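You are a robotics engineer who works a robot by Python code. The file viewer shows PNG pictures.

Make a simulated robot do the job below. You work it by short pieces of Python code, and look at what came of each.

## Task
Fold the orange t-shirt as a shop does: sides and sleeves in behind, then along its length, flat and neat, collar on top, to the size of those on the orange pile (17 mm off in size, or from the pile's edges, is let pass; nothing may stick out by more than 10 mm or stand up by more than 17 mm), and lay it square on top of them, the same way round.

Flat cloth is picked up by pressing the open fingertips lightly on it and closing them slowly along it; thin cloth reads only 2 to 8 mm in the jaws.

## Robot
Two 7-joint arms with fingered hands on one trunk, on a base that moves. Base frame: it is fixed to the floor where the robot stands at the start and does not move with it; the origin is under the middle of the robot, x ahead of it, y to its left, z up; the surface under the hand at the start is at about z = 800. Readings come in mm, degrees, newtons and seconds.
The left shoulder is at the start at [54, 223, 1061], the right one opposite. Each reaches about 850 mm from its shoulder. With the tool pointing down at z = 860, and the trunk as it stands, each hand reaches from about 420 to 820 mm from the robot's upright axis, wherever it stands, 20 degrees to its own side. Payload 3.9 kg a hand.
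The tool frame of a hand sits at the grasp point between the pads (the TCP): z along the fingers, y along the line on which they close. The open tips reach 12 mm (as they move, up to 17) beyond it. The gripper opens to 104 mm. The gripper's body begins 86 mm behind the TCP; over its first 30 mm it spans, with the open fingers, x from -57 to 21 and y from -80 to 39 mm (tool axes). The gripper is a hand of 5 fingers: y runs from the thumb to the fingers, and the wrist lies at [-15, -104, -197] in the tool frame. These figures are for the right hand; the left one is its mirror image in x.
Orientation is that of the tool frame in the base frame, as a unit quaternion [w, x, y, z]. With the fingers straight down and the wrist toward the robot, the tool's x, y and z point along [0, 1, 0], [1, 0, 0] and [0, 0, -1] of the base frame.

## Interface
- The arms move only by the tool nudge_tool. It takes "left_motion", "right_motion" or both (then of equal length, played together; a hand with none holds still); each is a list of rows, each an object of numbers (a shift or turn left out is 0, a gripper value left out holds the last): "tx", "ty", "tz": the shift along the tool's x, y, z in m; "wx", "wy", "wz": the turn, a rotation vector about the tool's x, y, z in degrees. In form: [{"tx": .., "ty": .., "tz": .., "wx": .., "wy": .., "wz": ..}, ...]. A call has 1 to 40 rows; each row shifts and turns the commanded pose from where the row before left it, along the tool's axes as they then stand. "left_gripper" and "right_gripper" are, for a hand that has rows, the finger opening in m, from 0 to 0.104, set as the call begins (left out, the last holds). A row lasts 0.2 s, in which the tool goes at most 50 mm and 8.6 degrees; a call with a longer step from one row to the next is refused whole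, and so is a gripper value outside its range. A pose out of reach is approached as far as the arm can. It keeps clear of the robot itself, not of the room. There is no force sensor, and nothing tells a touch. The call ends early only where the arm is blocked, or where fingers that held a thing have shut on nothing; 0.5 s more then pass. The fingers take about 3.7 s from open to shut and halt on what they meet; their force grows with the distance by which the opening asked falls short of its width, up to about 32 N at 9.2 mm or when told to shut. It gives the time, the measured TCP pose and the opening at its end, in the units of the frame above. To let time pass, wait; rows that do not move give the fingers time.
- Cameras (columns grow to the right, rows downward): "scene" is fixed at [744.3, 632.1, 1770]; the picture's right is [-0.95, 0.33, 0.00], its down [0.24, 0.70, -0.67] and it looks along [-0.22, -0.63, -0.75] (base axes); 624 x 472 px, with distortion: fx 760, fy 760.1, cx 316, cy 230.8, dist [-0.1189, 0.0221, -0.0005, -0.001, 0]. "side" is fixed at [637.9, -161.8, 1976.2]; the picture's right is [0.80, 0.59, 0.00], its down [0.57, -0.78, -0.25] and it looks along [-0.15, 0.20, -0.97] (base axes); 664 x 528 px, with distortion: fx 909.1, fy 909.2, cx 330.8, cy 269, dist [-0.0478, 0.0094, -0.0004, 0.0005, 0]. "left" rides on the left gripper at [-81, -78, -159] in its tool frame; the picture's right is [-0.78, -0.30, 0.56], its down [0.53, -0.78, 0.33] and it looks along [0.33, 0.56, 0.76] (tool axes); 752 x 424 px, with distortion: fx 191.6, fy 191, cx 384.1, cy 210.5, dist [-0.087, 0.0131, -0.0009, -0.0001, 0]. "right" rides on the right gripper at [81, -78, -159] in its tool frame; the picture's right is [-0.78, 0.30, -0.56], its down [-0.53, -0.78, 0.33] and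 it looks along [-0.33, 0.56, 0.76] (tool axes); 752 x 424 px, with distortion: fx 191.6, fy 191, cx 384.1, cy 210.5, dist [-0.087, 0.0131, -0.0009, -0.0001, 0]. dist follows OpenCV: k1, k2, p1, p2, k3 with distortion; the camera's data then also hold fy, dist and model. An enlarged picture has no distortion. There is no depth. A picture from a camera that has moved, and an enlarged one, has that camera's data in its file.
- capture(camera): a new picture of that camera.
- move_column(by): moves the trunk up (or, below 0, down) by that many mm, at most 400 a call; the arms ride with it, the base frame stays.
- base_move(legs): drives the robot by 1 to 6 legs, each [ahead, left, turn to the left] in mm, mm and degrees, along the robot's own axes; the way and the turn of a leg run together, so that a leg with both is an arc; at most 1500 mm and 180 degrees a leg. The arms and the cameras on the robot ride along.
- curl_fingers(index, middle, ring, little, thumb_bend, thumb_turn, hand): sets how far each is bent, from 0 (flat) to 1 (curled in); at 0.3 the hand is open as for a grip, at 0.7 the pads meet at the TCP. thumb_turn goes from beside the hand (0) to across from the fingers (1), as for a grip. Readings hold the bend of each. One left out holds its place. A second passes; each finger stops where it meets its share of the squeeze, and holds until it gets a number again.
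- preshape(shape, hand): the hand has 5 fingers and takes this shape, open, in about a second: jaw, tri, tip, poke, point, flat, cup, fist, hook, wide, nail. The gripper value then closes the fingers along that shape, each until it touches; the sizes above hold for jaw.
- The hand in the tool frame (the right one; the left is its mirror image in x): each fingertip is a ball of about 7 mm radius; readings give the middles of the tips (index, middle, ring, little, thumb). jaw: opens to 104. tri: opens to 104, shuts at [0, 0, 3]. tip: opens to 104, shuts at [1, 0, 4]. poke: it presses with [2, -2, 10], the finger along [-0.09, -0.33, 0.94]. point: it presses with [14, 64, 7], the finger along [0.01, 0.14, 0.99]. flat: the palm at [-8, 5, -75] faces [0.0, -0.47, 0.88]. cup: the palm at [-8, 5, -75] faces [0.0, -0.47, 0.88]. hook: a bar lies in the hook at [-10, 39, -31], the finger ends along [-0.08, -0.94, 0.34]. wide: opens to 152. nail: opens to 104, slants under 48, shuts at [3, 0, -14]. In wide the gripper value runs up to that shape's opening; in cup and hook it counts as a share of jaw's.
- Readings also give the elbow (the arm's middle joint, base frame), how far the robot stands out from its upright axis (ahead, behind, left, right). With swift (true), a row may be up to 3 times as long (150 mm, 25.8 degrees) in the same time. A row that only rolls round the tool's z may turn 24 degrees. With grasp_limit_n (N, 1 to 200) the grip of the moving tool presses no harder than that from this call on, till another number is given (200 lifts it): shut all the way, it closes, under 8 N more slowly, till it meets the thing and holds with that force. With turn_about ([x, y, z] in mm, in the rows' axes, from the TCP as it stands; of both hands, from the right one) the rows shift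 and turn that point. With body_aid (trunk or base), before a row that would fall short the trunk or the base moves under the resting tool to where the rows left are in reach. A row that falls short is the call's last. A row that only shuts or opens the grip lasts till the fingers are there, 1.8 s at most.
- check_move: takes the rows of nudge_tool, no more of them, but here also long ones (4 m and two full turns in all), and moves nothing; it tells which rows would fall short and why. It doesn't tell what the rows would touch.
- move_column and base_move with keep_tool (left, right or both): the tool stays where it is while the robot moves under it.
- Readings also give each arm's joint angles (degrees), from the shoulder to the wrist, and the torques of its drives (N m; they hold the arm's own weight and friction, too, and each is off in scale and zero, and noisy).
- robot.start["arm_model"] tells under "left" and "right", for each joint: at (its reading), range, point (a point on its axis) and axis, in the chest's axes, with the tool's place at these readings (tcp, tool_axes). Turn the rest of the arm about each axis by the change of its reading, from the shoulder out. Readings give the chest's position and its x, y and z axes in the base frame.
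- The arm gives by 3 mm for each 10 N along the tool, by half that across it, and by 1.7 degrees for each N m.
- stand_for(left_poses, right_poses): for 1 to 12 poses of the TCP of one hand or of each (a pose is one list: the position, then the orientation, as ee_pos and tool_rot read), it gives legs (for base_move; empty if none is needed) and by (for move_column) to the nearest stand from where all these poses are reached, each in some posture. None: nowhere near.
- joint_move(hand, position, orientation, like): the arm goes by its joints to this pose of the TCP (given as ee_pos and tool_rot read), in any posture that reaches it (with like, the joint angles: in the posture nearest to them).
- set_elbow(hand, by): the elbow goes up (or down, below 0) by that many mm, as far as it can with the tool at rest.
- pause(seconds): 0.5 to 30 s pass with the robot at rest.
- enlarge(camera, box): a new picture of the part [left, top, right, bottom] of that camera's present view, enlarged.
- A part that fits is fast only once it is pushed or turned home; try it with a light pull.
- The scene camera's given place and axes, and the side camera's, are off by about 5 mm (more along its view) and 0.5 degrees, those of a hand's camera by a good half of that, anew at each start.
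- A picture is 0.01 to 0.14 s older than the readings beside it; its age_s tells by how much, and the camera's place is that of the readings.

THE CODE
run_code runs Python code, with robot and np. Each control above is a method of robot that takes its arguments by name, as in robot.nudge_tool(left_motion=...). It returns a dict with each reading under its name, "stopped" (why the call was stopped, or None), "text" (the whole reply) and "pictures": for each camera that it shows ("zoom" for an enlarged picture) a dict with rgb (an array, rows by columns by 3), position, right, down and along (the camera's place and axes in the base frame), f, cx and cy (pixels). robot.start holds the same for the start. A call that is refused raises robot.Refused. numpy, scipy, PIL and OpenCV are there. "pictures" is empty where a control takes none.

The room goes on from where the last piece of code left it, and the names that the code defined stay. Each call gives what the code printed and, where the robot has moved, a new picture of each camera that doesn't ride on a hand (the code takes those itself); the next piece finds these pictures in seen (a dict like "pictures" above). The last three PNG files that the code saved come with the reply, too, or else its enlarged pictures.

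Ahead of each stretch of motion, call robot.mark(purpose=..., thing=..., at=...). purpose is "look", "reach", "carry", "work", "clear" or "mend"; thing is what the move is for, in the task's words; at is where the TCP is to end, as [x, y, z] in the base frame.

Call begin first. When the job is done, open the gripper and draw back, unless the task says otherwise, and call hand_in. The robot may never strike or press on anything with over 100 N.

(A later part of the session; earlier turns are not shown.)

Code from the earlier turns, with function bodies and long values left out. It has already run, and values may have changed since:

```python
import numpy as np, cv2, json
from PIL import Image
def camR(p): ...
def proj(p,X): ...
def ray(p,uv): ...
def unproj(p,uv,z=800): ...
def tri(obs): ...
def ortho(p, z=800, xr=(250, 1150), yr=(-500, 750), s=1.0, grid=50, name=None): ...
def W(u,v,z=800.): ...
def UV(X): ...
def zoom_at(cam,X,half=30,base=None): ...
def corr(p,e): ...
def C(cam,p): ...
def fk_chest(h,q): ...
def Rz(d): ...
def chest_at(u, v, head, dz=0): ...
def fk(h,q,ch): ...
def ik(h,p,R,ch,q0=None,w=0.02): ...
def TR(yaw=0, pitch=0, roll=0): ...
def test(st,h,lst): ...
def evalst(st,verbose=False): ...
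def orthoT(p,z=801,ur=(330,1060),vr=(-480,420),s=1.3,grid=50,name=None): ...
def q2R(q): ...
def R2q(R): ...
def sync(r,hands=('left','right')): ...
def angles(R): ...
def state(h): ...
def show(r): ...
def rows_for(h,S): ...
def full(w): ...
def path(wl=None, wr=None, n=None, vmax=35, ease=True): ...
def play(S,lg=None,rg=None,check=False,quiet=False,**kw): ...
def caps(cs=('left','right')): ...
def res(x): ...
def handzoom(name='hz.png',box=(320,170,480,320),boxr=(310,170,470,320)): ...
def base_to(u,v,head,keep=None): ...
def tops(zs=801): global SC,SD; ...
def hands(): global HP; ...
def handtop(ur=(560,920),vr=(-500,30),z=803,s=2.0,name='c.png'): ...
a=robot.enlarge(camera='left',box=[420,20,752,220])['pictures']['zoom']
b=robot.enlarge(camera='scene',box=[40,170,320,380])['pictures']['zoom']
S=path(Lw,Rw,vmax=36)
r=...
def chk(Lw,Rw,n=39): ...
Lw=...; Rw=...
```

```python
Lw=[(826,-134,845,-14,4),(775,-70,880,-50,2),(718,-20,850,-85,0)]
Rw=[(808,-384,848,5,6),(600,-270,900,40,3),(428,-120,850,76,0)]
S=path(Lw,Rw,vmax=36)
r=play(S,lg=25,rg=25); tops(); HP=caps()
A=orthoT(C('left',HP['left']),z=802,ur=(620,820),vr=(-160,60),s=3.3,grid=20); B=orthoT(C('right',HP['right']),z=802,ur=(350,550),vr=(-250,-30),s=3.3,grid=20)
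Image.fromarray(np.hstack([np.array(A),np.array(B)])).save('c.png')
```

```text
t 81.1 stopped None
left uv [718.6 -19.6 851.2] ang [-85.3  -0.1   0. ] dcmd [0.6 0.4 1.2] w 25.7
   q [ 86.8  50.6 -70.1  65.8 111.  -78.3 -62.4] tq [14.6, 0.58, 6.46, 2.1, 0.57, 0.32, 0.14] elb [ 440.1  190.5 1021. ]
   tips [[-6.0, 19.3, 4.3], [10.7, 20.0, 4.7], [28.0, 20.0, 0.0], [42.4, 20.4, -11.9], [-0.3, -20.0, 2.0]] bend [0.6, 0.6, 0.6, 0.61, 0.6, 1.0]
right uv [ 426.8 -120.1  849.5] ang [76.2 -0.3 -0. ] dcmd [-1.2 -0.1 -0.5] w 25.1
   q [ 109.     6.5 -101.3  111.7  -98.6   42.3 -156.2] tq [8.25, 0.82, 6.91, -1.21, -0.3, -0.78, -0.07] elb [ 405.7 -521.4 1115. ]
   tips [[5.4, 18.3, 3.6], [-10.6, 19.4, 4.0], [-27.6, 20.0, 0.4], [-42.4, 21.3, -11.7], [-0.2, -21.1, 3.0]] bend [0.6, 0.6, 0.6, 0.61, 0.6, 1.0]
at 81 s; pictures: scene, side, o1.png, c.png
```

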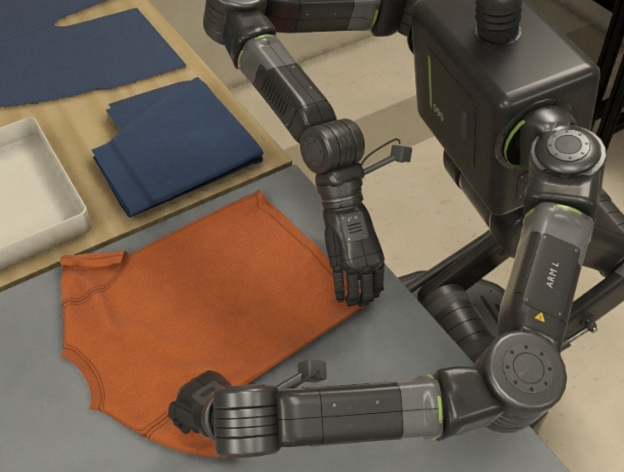

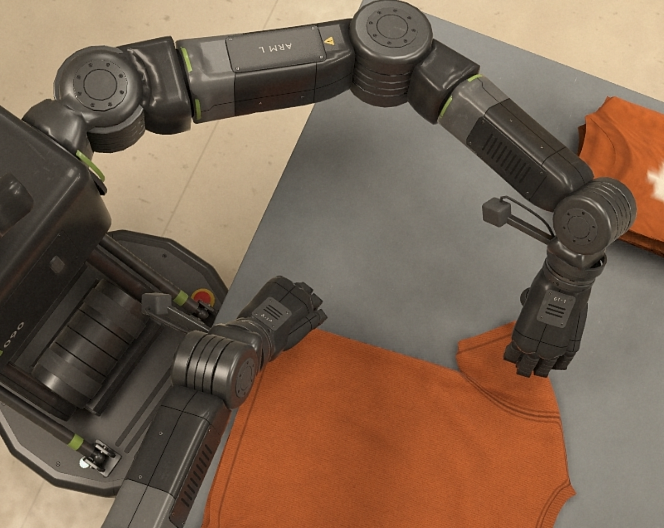

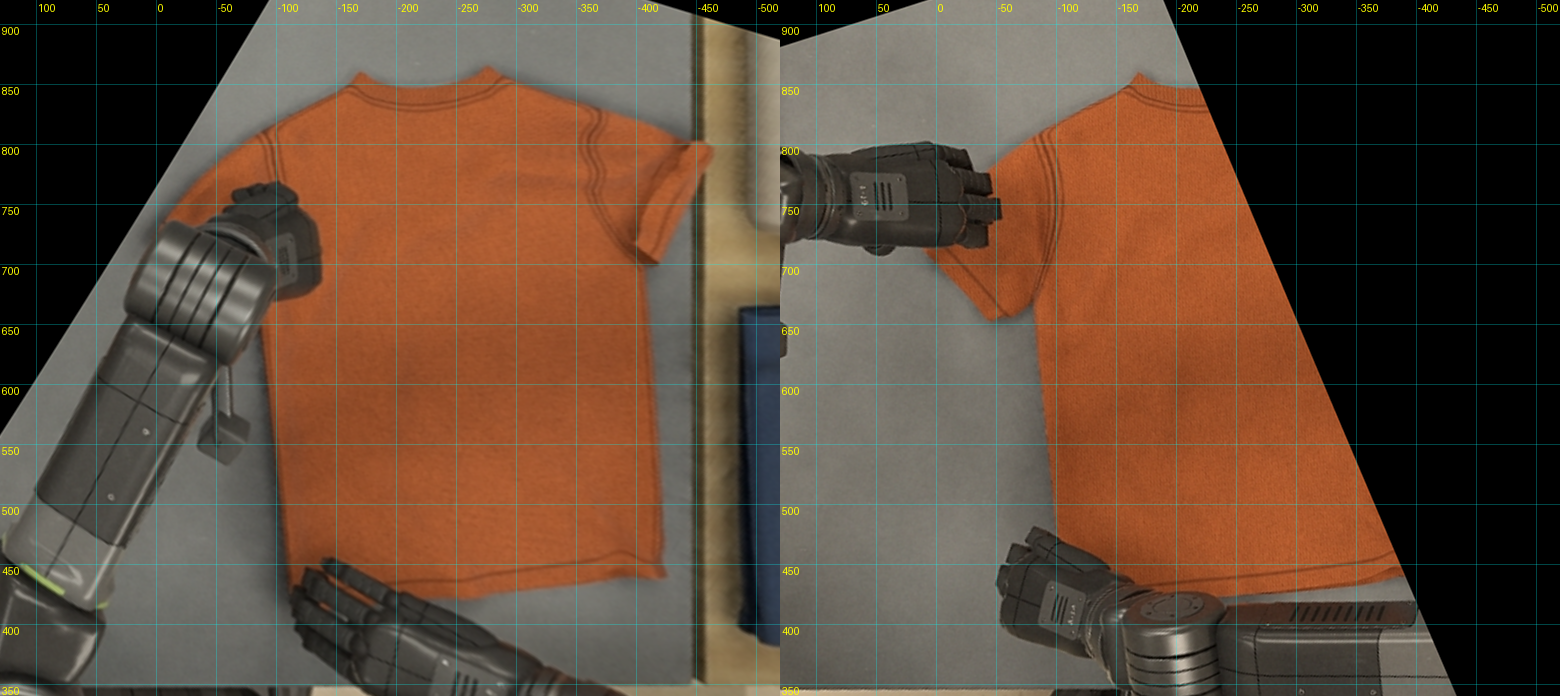

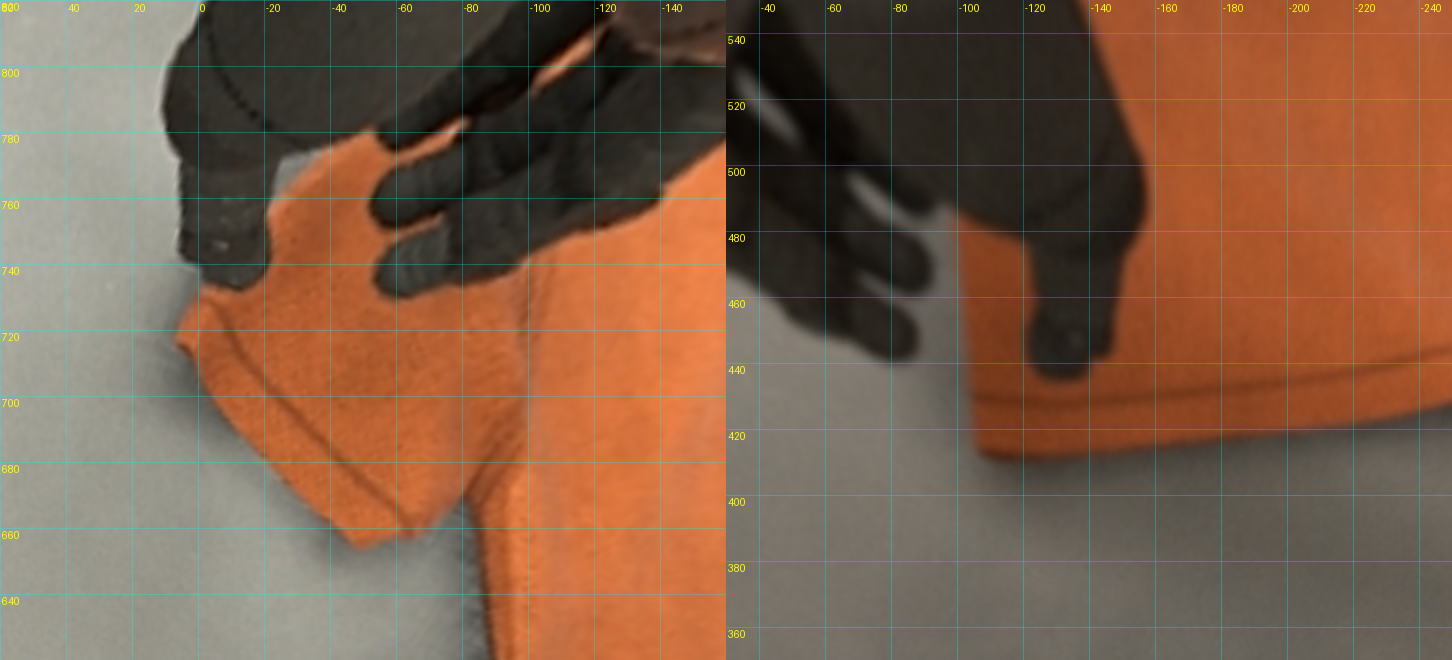

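```python
a=robot.enlarge(camera='left',box=[330,120,600,320])['pictures']['zoom']; Image.fromarray(a['rgb']).resize((1504,842),Image.LANCZOS).save('a.png')
b=robot.enlarge(camera='right',box=[290,200,450,424])['pictures']['zoom']; Image.fromarray(b['rgb']).resize((1504,842),Image.LANCZOS).save('b.png')
c=robot.enlarge(camera='side',box=[400,290,600,470])['pictures']['zoom']; Image.fromarray(c['rgb']).resize((1328,1048),Image.LANCZOS).save('c.png')
```

```text
at 81 s; pictures: a.png, b.png, c.png
```

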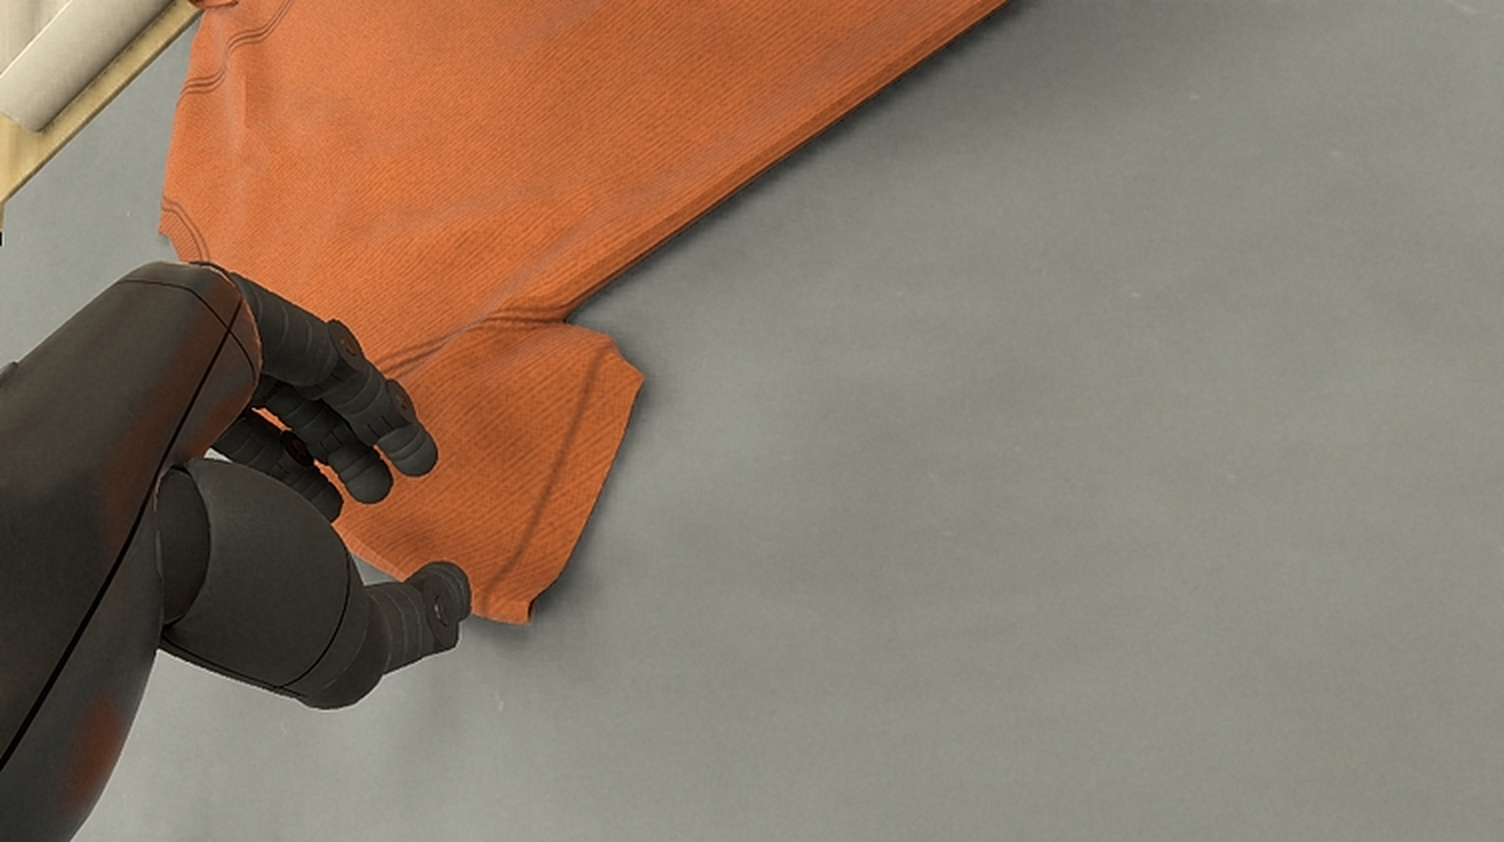

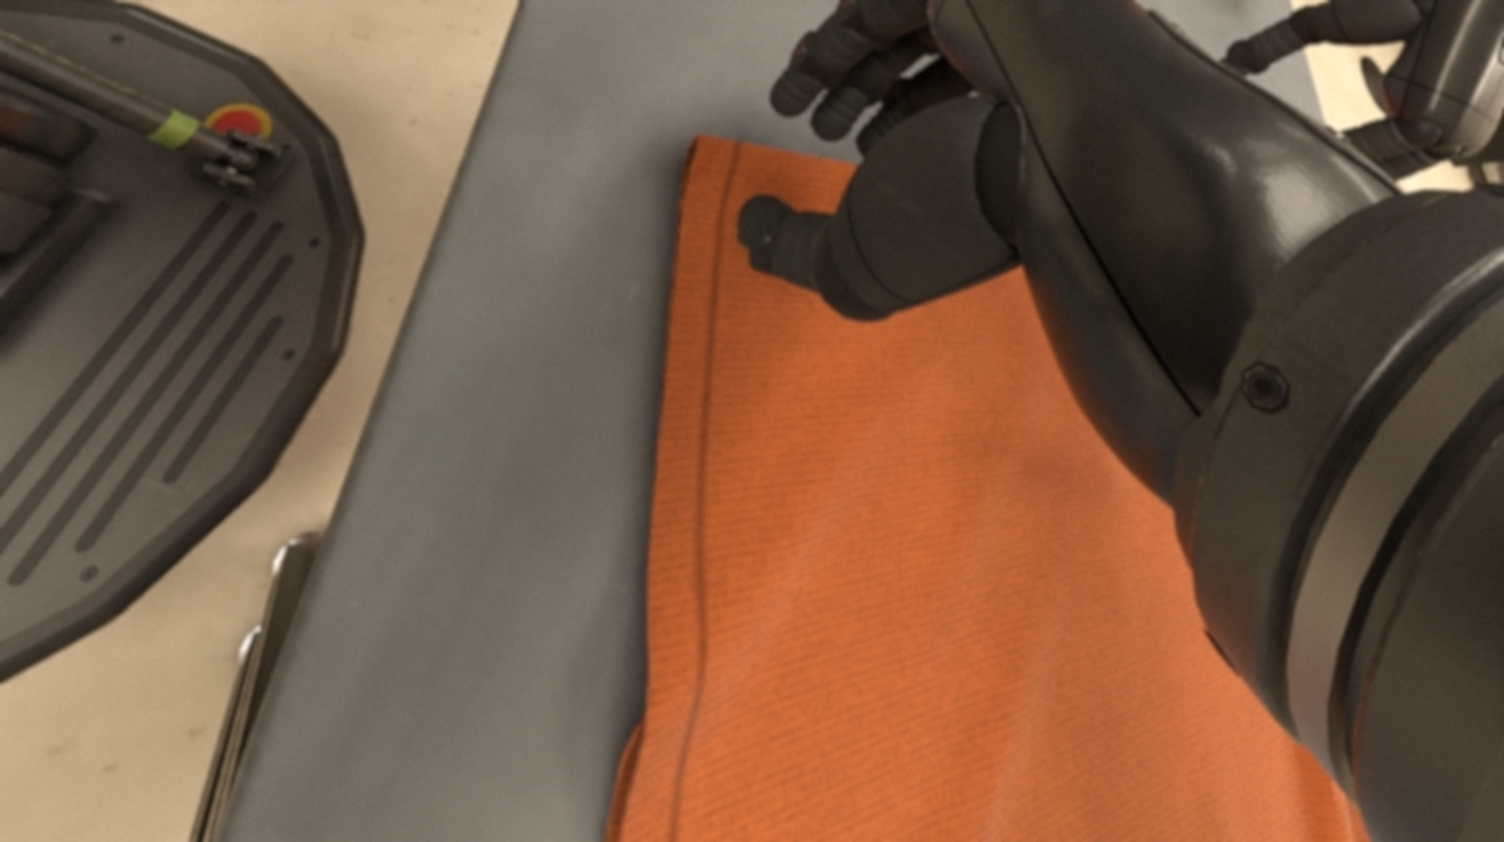

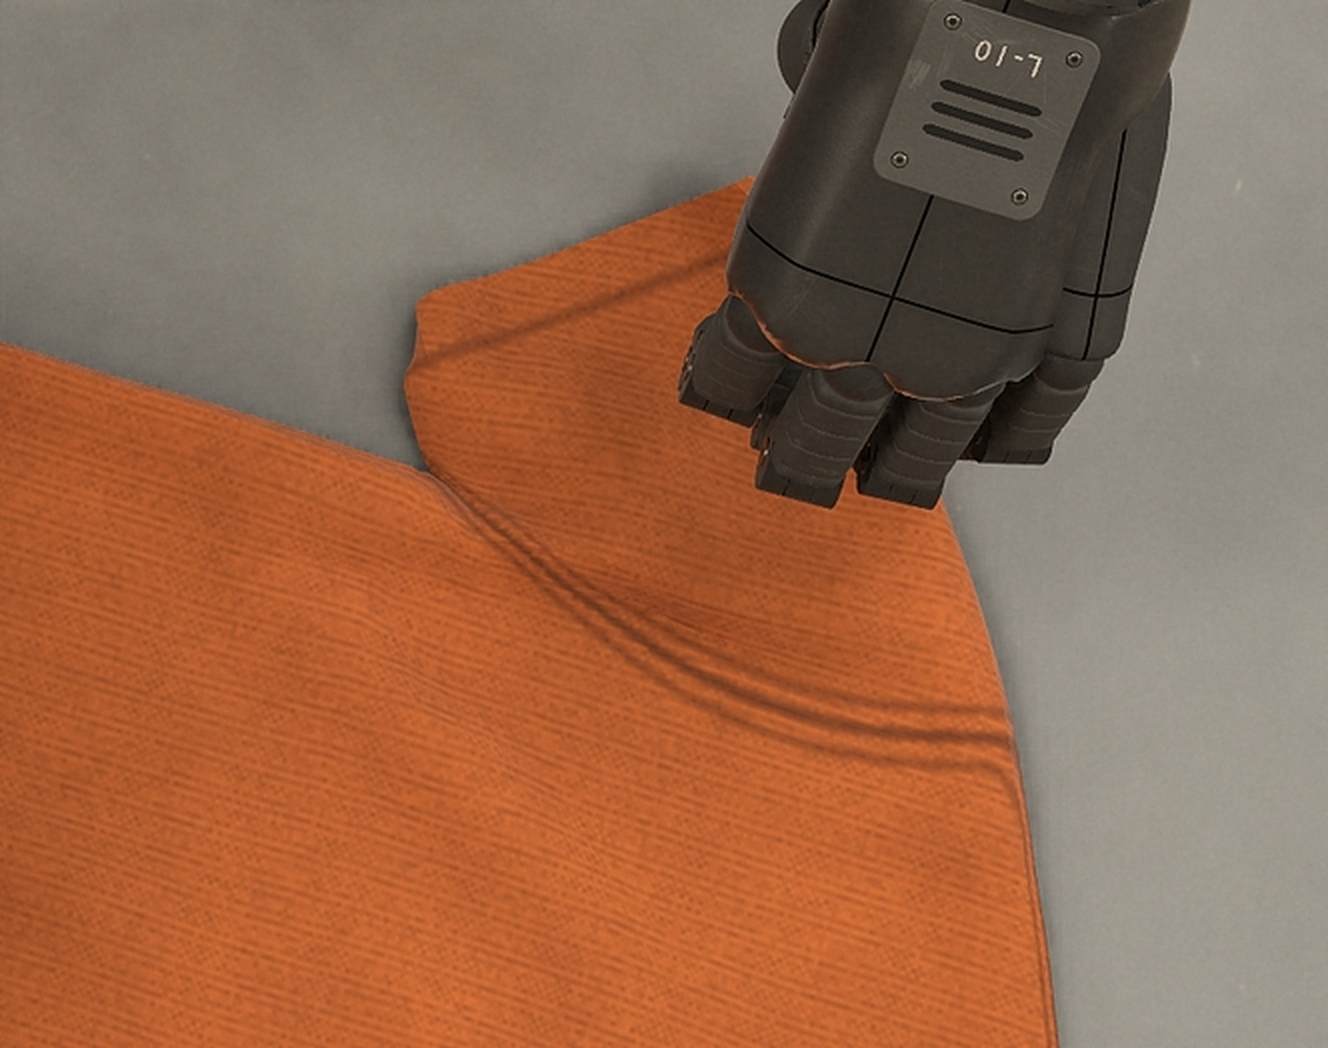

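```python
S=path([(720,-15,809,-85,0)],[(429,-117,810.5,76,0)],n=7)
r=play(S)
S=path([(720,-15,809.5,-85,0)],[(429,-117,810.7,76,0)],n=7)
r=play(S,lg=0,rg=0)
_=handzoom()
```

```text
t 82.6 stopped None
left uv [719.9 -15.5 813. ] ang [-85.3   0.    0.1] dcmd [-0.1 -0.5  4. ] w 26.1
   q [ 82.5  50.1 -69.6  64.1 110.5 -75.5 -65.9] tq [12.34, 1.17, 4.78, 1.93, 0.3, 0.09, 0.06] elb [ 437.7  189.  1005. ]
   tips [[-6.0, 19.3, 4.3], [10.7, 20.0, 4.7], [28.0, 20.0, 0.0], [43.3, 21.8, -11.8], [-0.3, -20.0, 2.0]] bend [0.61, 0.61, 0.6, 0.61, 0.6, 1.0]
right uv [ 427.9 -117.2  813.1] ang [76.1 -0.3 -0. ] dcmd [-1.1 -0.2  2.6] w 25.4
   q [ 104.9    5.2 -104.6  110.3 -104.8   40.3 -154.2] tq [7.57, -0.1, 5.2, -0.67, -0.33, -0.42, -0.16] elb [ 410.2 -515.3 1091. ]
   tips [[5.4, 18.3, 3.6], [-10.6, 19.4, 4.0], [-27.6, 20.0, 0.4], [-42.4, 21.3, -11.7], [-0.2, -21.1, 3.0]] bend [0.6, 0.6, 0.6, 0.61, 0.6, 1.0]
t 85.7 stopped None
left uv [720.5 -15.  812.2] ang [-85.3  -0.    0. ] dcmd [ 0.5 -0.   2.7] w 0.0
   q [ 82.5  50.  -69.6  63.8 110.5 -75.6 -66.1] tq [12.97, 2.02, 4.77, 2.35, 0.23, 0.11, 0.13] elb [ 438.7  188.8 1004. ]
   tips [[-5.2, 1.7, 3.7], [14.1, -0.1, 3.2], [27.9, -1.1, 1.5], [42.3, 1.0, -12.3], [2.4, 5.1, -0.3]] bend [0.71, 0.72, 0.72, 0.72, 0.7, 1.0]
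right uv [ 428.6 -116.7  812.6] ang [76.1 -0.2 -0. ] dcmd [-0.4  0.3  1.9] w 0.0
   q [ 104.8    5.2 -104.6  110.1 -104.8   40.1 -154.4] tq [7.67, 0.64, 4.81, -0.42, -0.29, -0.18, -0.1] elb [ 411.4 -514.5 1090. ]
   tips [[6.1, 3.0, 4.2], [-12.2, 2.8, 2.8], [-27.9, -0.4, 0.2], [-41.7, 1.6, -13.4], [-1.4, -5.0, 1.7]] bend [0.7, 0.71, 0.72, 0.72, 0.71, 1.0]
at 86 s; pictures: scene, side, hz.png
```

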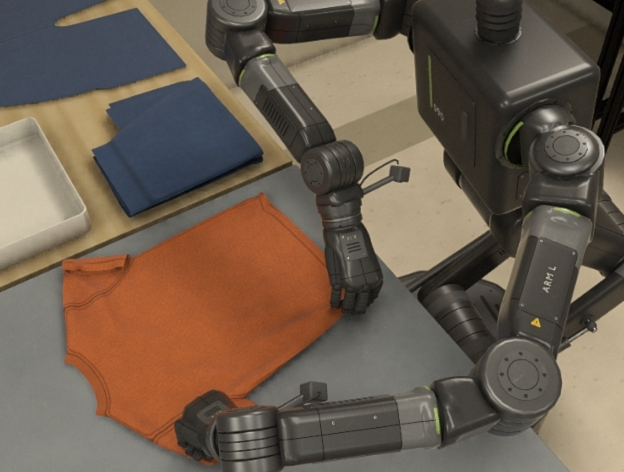

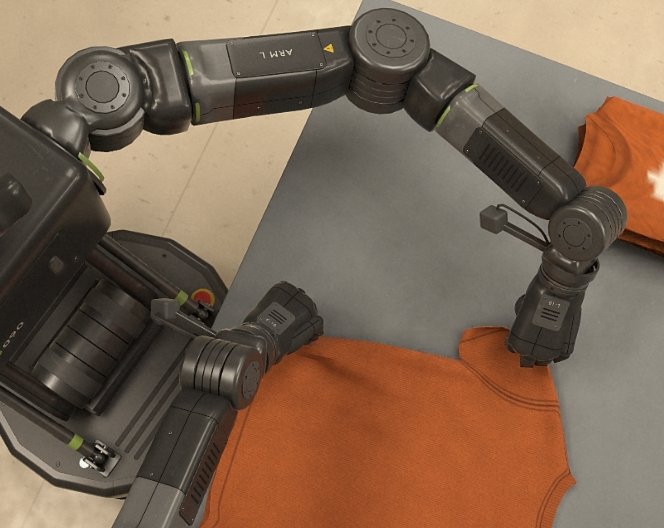

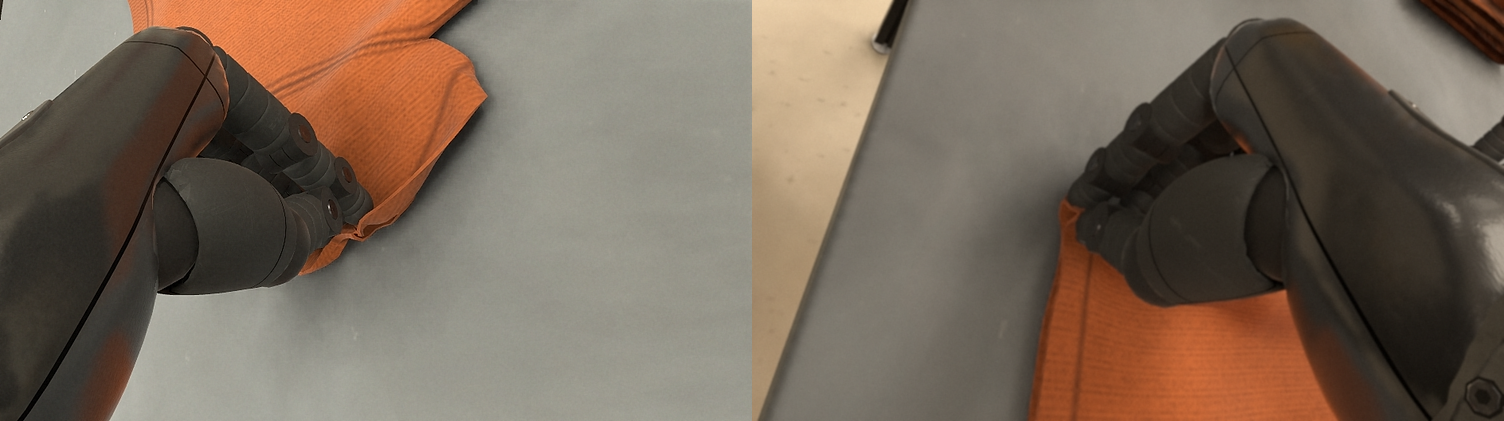

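```python
robot.mark(purpose='work',thing='orange t-shirt, left side and sleeve',at=W(718,80,835).round().tolist())
S=path([(721,-8,828,-85,0),(724,25,838,-85,0)],[(428,-112,820,76,0),(424,-85,826,76,0)],vmax=12)
r=play(S)
_=handzoom(); tops()
```

```text
t 87.8 stopped None
left uv [724.6  25.7 839. ] ang [-85.3  -0.1   0. ] dcmd [0.6 0.7 1. ] w 0.0
   q [ 86.   52.2 -70.   59.9 112.6 -80.8 -69.8] tq [14.83, 1.15, 5.73, 2.53, 0.6, 0.33, 0.17] elb [ 433.7  198.3 1020. ]
   tips [[-8.8, 0.4, 4.2], [11.6, 1.0, 3.2], [27.3, 2.8, 1.0], [42.1, 4.8, -13.0], [2.1, -0.1, -1.5]] bend [0.7, 0.72, 0.71, 0.71, 0.73, 1.0]
right uv [423.  -85.6 824.9] ang [76.1 -0.3 -0. ] dcmd [-1.  -0.6 -1.1] w 0.0
   q [ 105.8    0.1 -102.5  107.3 -103.9   42.  -152. ] tq [8.09, 0.92, 7.1, -0.18, -0.36, -0.78, 0.0] elb [ 416.1 -485.8 1096. ]
   tips [[5.9, 1.7, 4.0], [-13.9, 3.7, 4.1], [-27.9, -0.4, 0.2], [-41.7, 1.6, -13.4], [-2.3, -3.2, 1.4]] bend [0.71, 0.71, 0.72, 0.72, 0.72, 1.0]
at 88 s; pictures: scene, side, hz.png, o1.png
```

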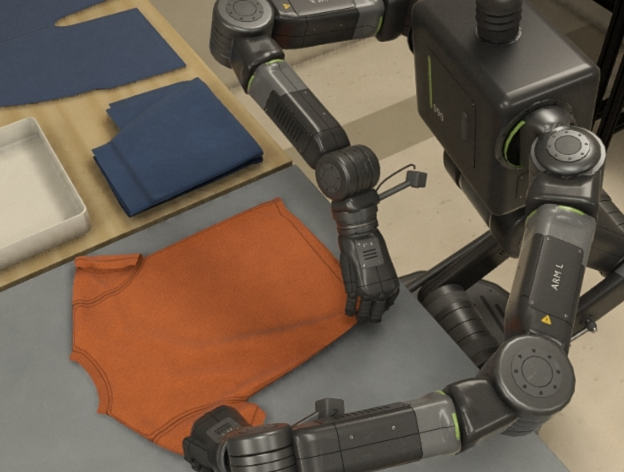

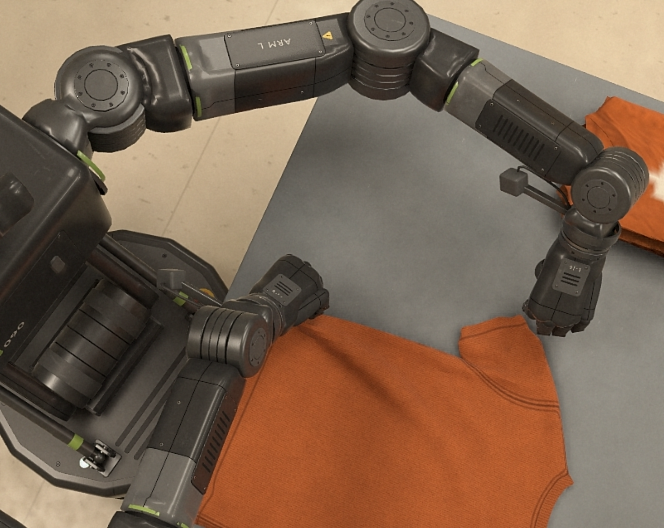

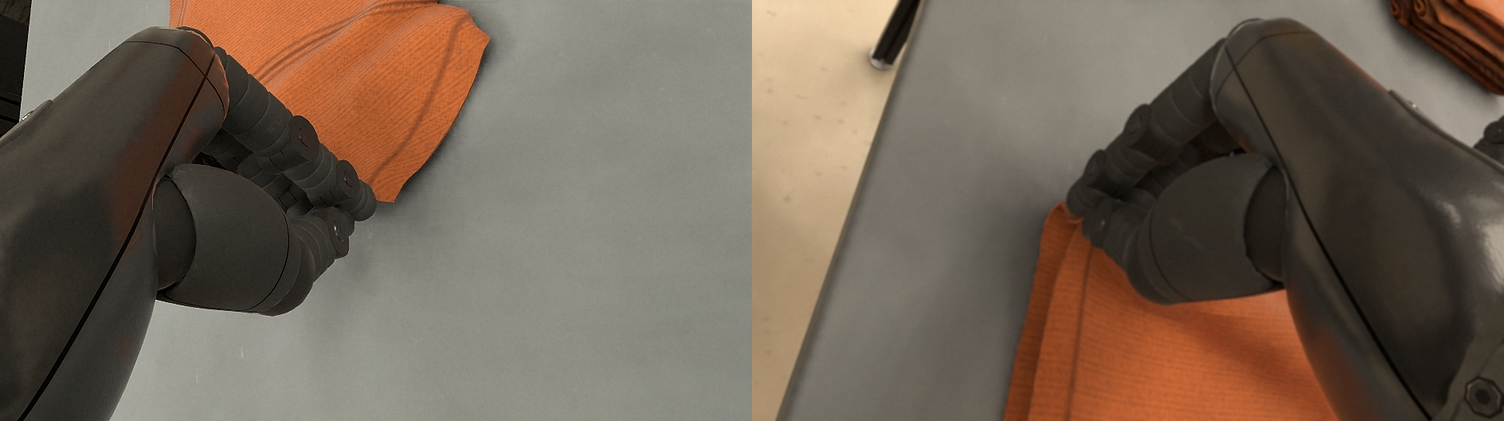

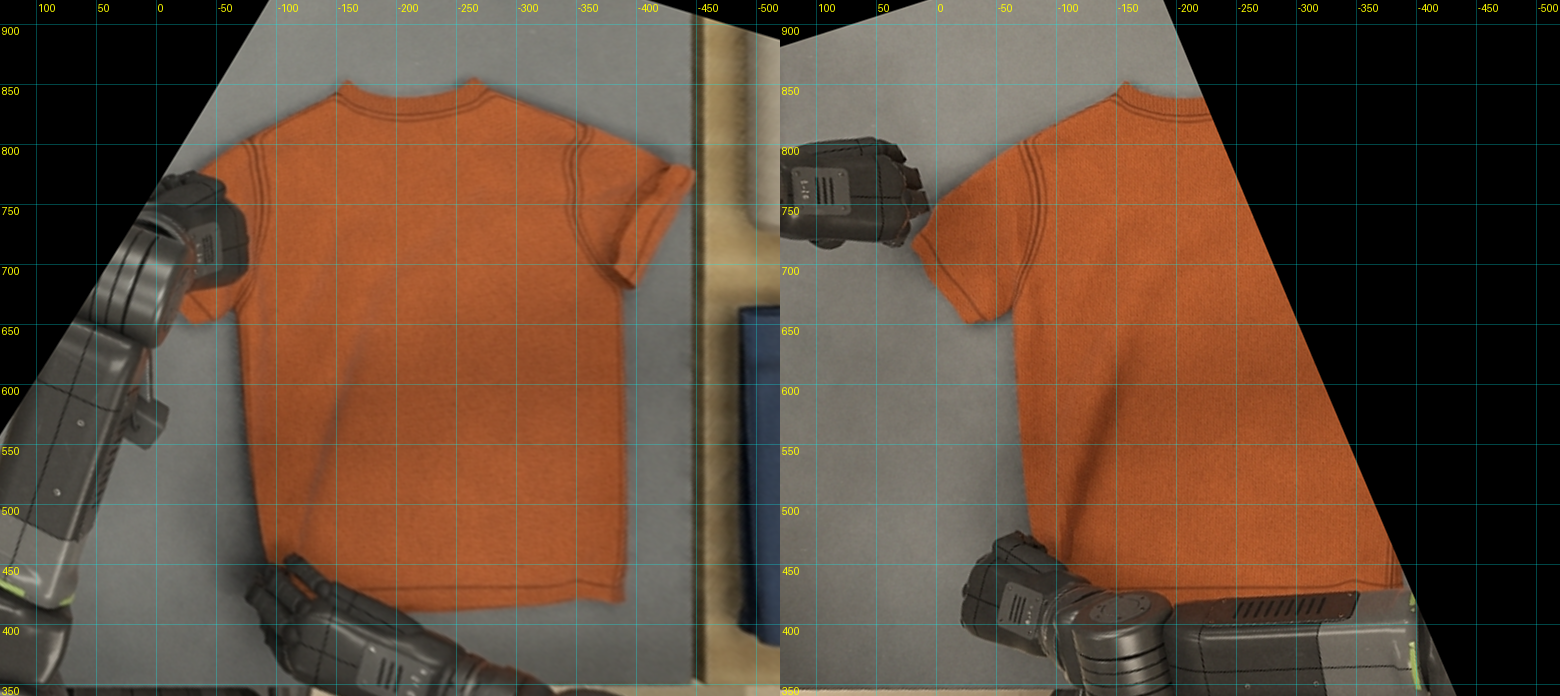

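```python
HP=caps()
a=robot.enlarge(camera='left',box=[350,130,520,280])['pictures']['zoom']; Image.fromarray(a['rgb']).resize((1504,842),Image.LANCZOS).save('a.png')
c=robot.enlarge(camera='side',box=[440,280,580,420])['pictures']['zoom']; Image.fromarray(c['rgb']).resize((1328,1048),Image.LANCZOS).save('b.png')
A=orthoT(C('left',a),z=806,ur=(620,820),vr=(-120,80),s=3.3,grid=20); B=orthoT(C('side',c),z=806,ur=(620,820),vr=(-120,80),s=3.3,grid=20)
Image.fromarray(np.hstack([np.array(A),np.array(B)])).save('c.png')
```

```text
at 88 s; pictures: a.png, b.png, c.png
```

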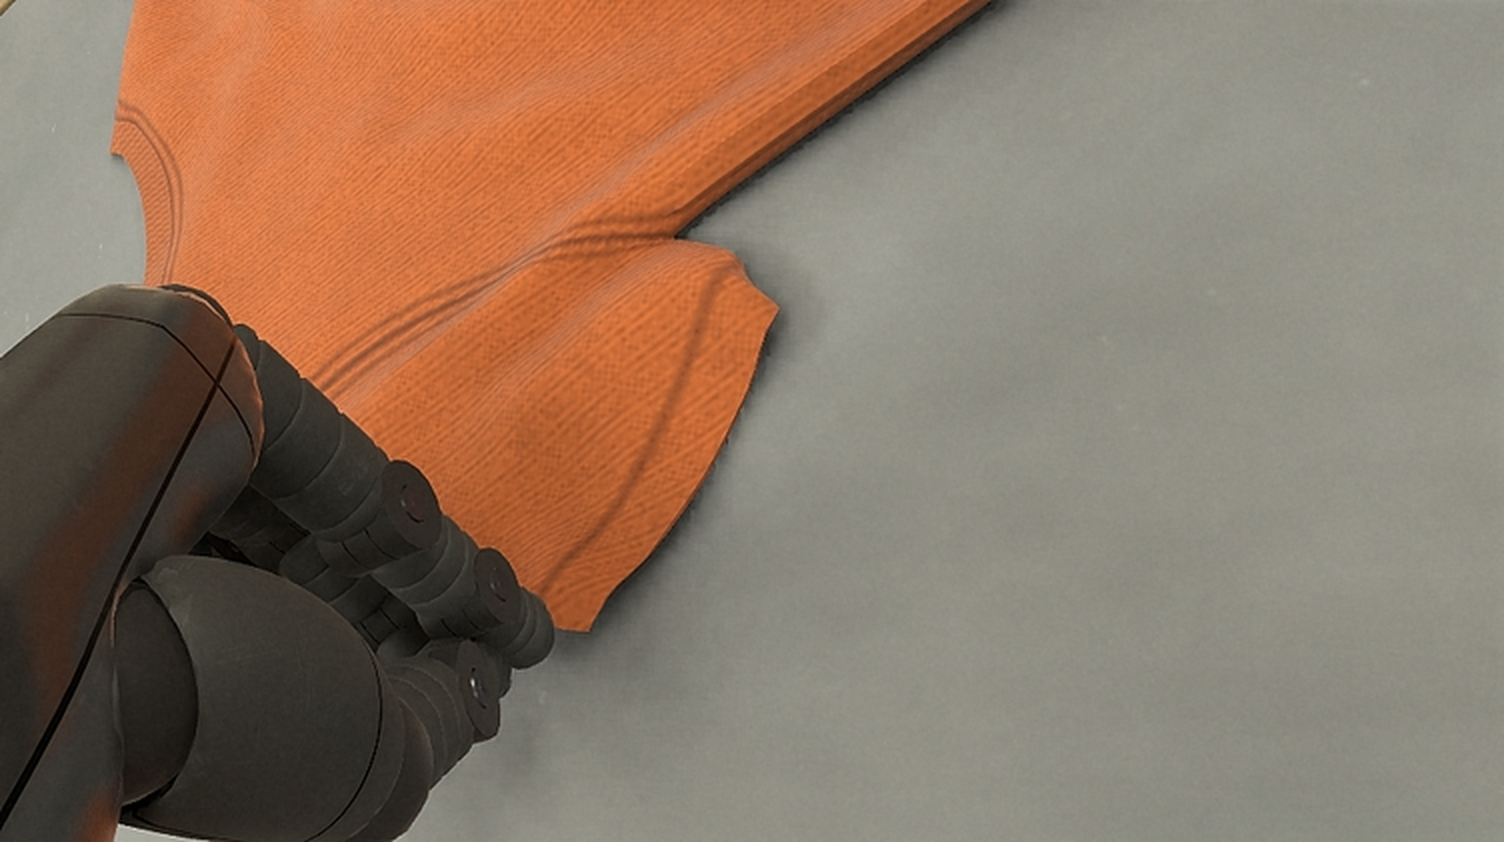

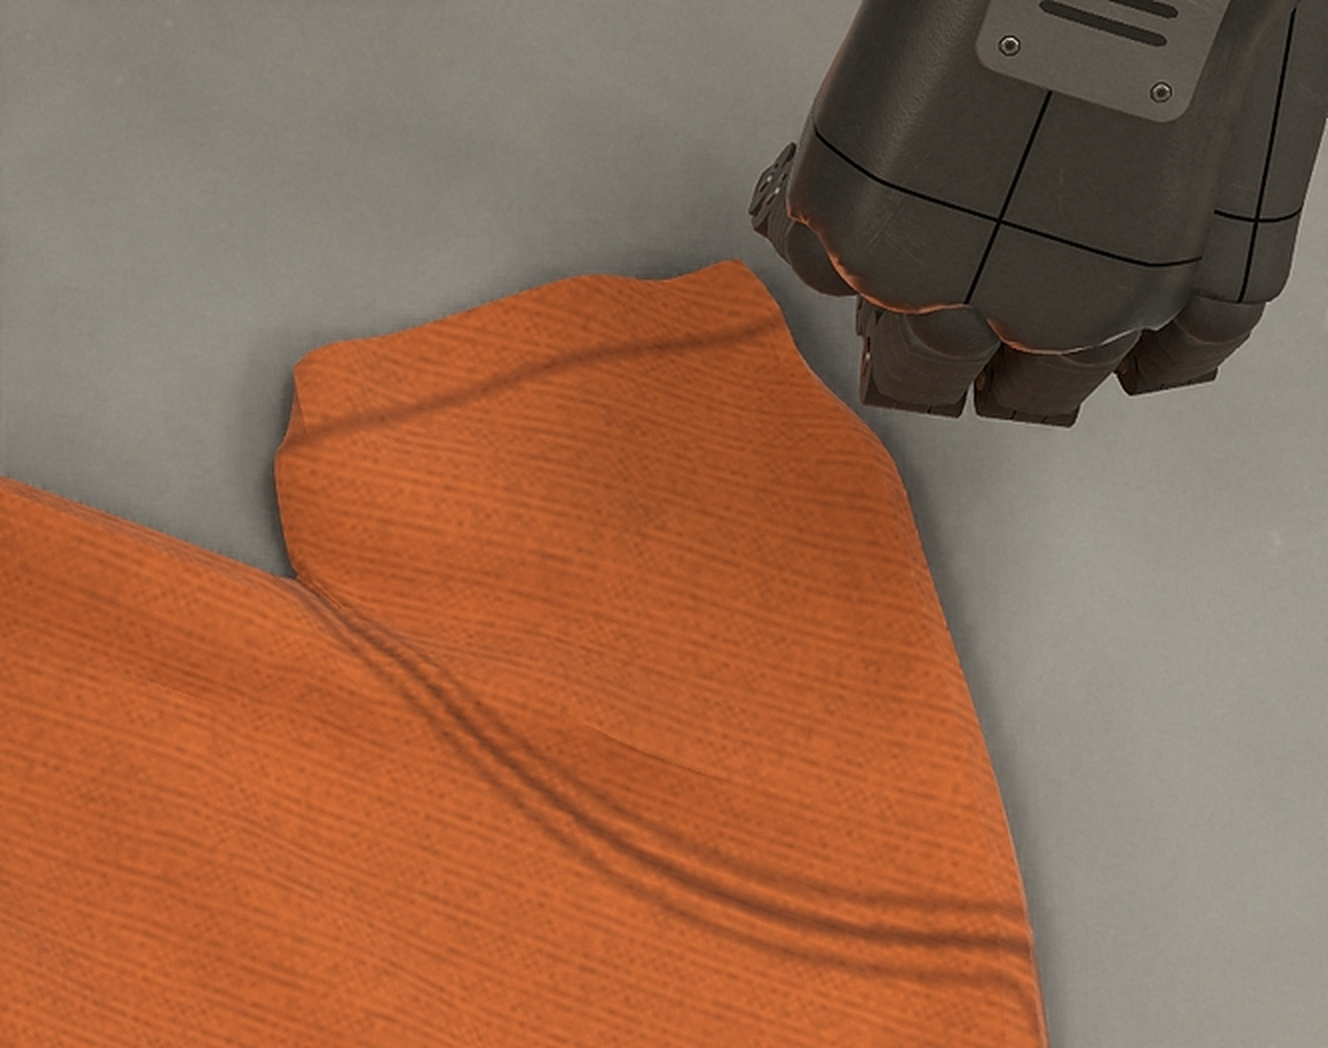

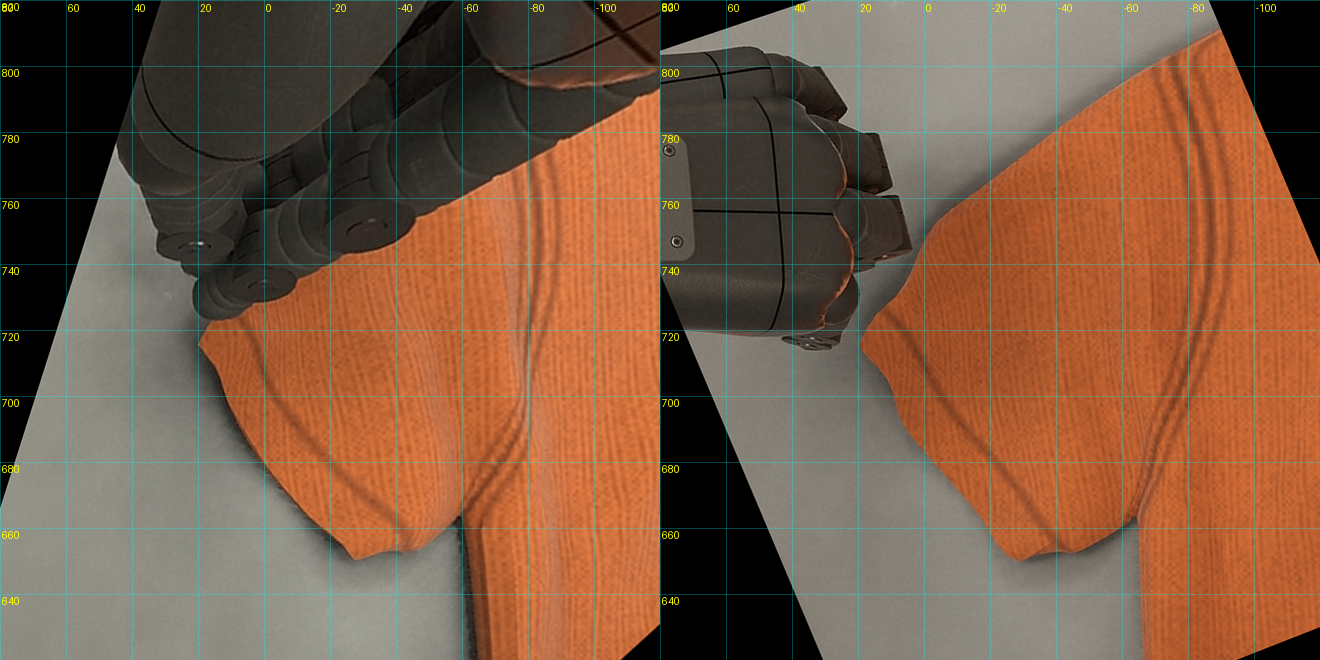

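```python
robot.mark(purpose='mend',thing='orange t-shirt, left sleeve',at=W(722,-13,812).round().tolist())
S=path([(723,-5,840,-85,2),(722,-14,826,-85,2.5),(722,-14,809,-85,2.5)],None,n=11)
r=play(S,lg=30)
_=handzoom('a.png')
```

```text
t 90.3 stopped None
left uv [722.4 -13.9 813.5] ang [-85.4   2.2  -0.1] dcmd [0.4 0.1 4.5] w 29.4
   q [ 81.8  49.9 -68.5  62.3 112.4 -75.8 -68.1] tq [11.57, 1.65, 4.2, 2.46, 0.26, 0.37, 0.17] elb [ 437.7  189.  1002. ]
   tips [[-6.1, 22.0, 3.6], [11.3, 21.8, 3.7], [28.5, 22.3, 0.9], [41.9, 25.4, -12.2], [0.4, -23.1, 3.2]] bend [0.59, 0.59, 0.59, 0.59, 0.59, 1.0]
right uv [422.5 -85.7 825. ] ang [76.1 -0.3 -0. ] dcmd [-1.5 -0.7 -1. ] w 0.0
   q [ 105.7    0.  -102.6  107.3 -103.9   42.  -152.1] tq [8.15, 0.4, 6.86, -0.81, -0.21, -0.8, -0.1] elb [ 416.1 -485.8 1096. ]
   tips [[5.9, 1.7, 4.0], [-13.9, 3.7, 4.1], [-27.9, -0.4, 0.2], [-41.7, 1.6, -13.4], [-2.3, -3.2, 1.4]] bend [0.71, 0.71, 0.72, 0.72, 0.72, 1.0]
at 90 s; pictures: scene, side, a.png
```

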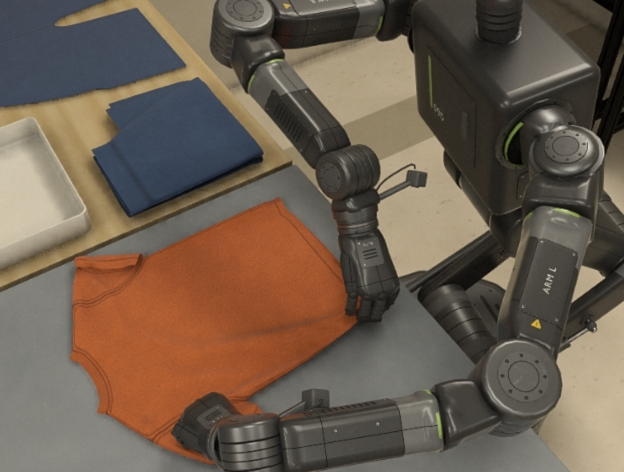

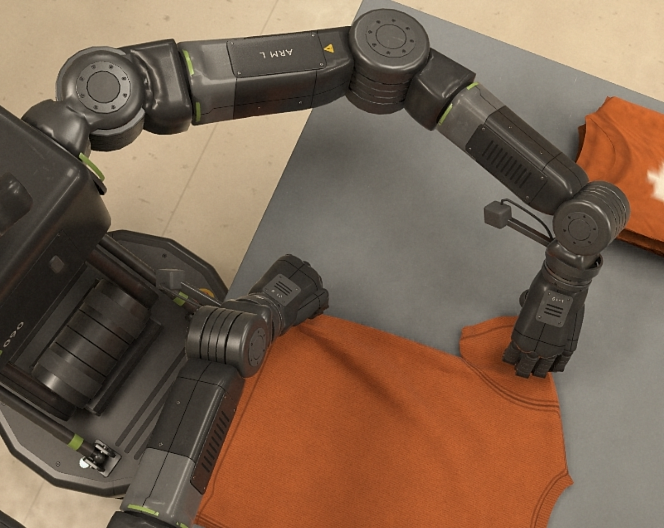

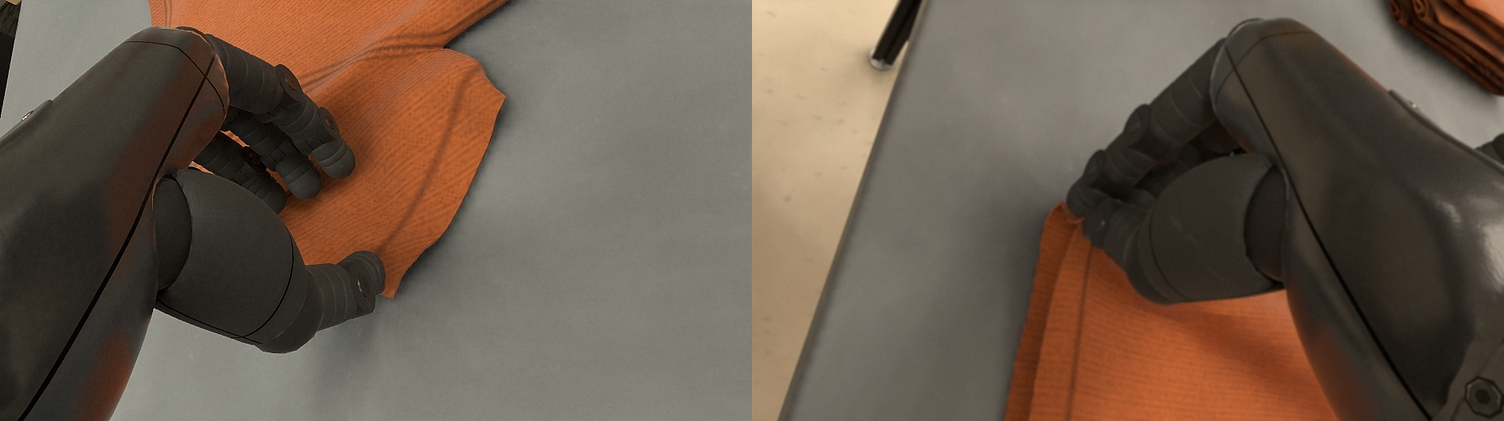

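```python
S=path([(722,-14,809,-85,2.5)],None,n=7)
r=play(S,lg=0)
_=handzoom('a.png')
```

```text
t 93.5 stopped None
left uv [722.4 -14.3 814.1] ang [-85.4   2.4  -0. ] dcmd [ 0.4 -0.3  5.1] w 0.0
   q [ 81.7  50.  -68.4  62.4 112.6 -75.7 -68.2] tq [11.64, 2.02, 3.88, 1.73, -0.07, 0.22, 0.09] elb [ 437.7  189.  1002. ]
   tips [[-6.7, 4.7, 5.6], [11.0, 2.8, 4.7], [28.1, -0.4, -0.3], [42.4, 1.9, -11.8], [-0.2, -6.1, 4.7]] bend [0.66, 0.71, 0.72, 0.72, 0.7, 1.0]
right uv [422.7 -85.7 824.9] ang [76.1 -0.3 -0. ] dcmd [-1.3 -0.7 -1.1] w 0.0
   q [ 105.7    0.  -102.6  107.2 -103.8   42.  -152.2] tq [8.37, 0.61, 6.89, -0.53, -0.33, -0.68, -0.05] elb [ 416.1 -485.8 1096. ]
   tips [[5.9, 1.7, 4.0], [-13.9, 3.7, 4.1], [-27.9, -0.4, 0.2], [-41.7, 1.6, -13.4], [-2.3, -3.2, 1.4]] bend [0.71, 0.71, 0.72, 0.72, 0.72, 1.0]
at 94 s; pictures: scene, side, a.png
```

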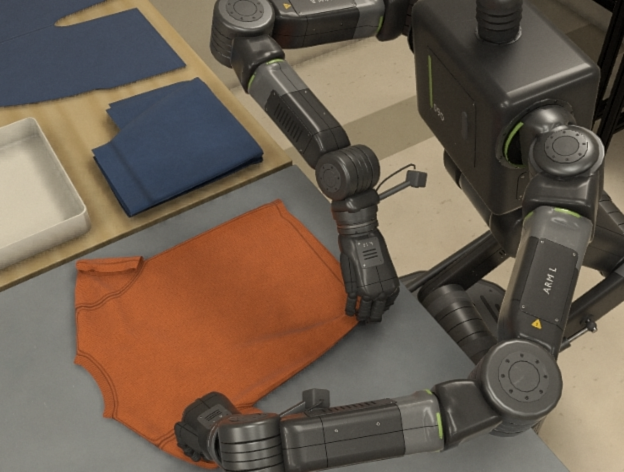

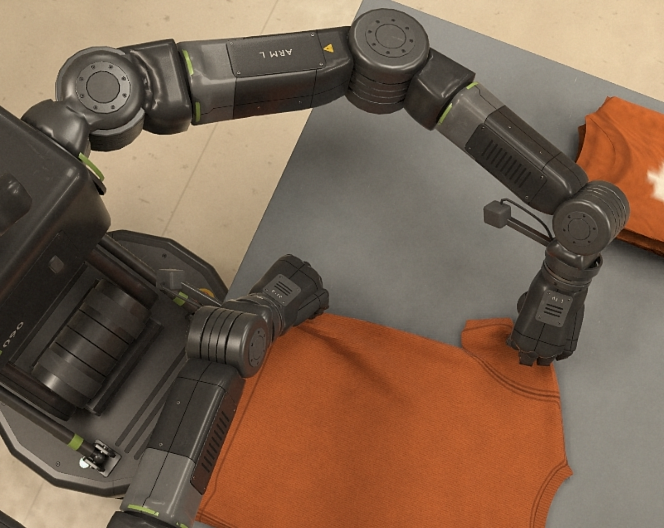

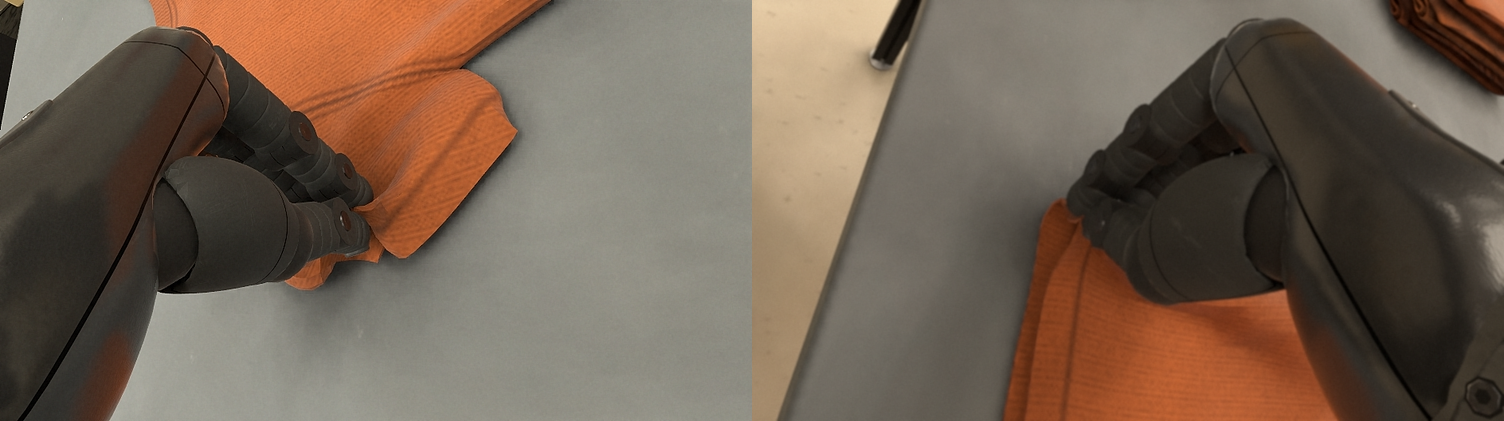

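```python
robot.mark(purpose='work',thing='orange t-shirt, left side and sleeve',at=W(724,64,838).round().tolist())
S=path([(723,-5,826,-85,2),(724,64,838,-85,0)],[(424,-80,826,76,0),(416,-30,826,76,0)],vmax=12)
r=play(S)
_=handzoom(); tops()
```

```text
t 96.2 stopped None
left uv [725.3  64.4 839.8] ang [-85.1  -0.2   0.1] dcmd [1.3 0.4 1.8] w 0.0
   q [ 86.5  54.1 -69.9  55.9 113.6 -83.6 -74.7] tq [14.87, 1.27, 5.84, 1.91, 0.56, 0.31, 0.14] elb [ 428.5  206.6 1023. ]
   tips [[-6.7, 4.7, 5.6], [12.2, 3.4, 4.1], [28.1, -0.4, -0.3], [42.4, 1.9, -11.8], [0.0, -6.2, 4.2]] bend [0.66, 0.71, 0.72, 0.72, 0.7, 1.0]
right uv [415.1 -30.8 825.2] ang [76.1 -0.3 -0. ] dcmd [-0.9 -0.8 -0.8] w 0.0
   q [  96.3   -8.1  -94.5  100.  -109.    52.6 -153.1] tq [8.08, -0.49, 6.97, 0.61, -0.25, -0.74, -0.04] elb [ 420.  -438.5 1045. ]
   tips [[5.9, 1.7, 4.0], [-13.9, 3.7, 4.1], [-27.9, -0.4, 0.2], [-41.7, 1.6, -13.4], [-2.3, -3.2, 1.4]] bend [0.71, 0.71, 0.72, 0.72, 0.72, 1.0]
at 96 s; pictures: scene, side, hz.png, o1.png
```

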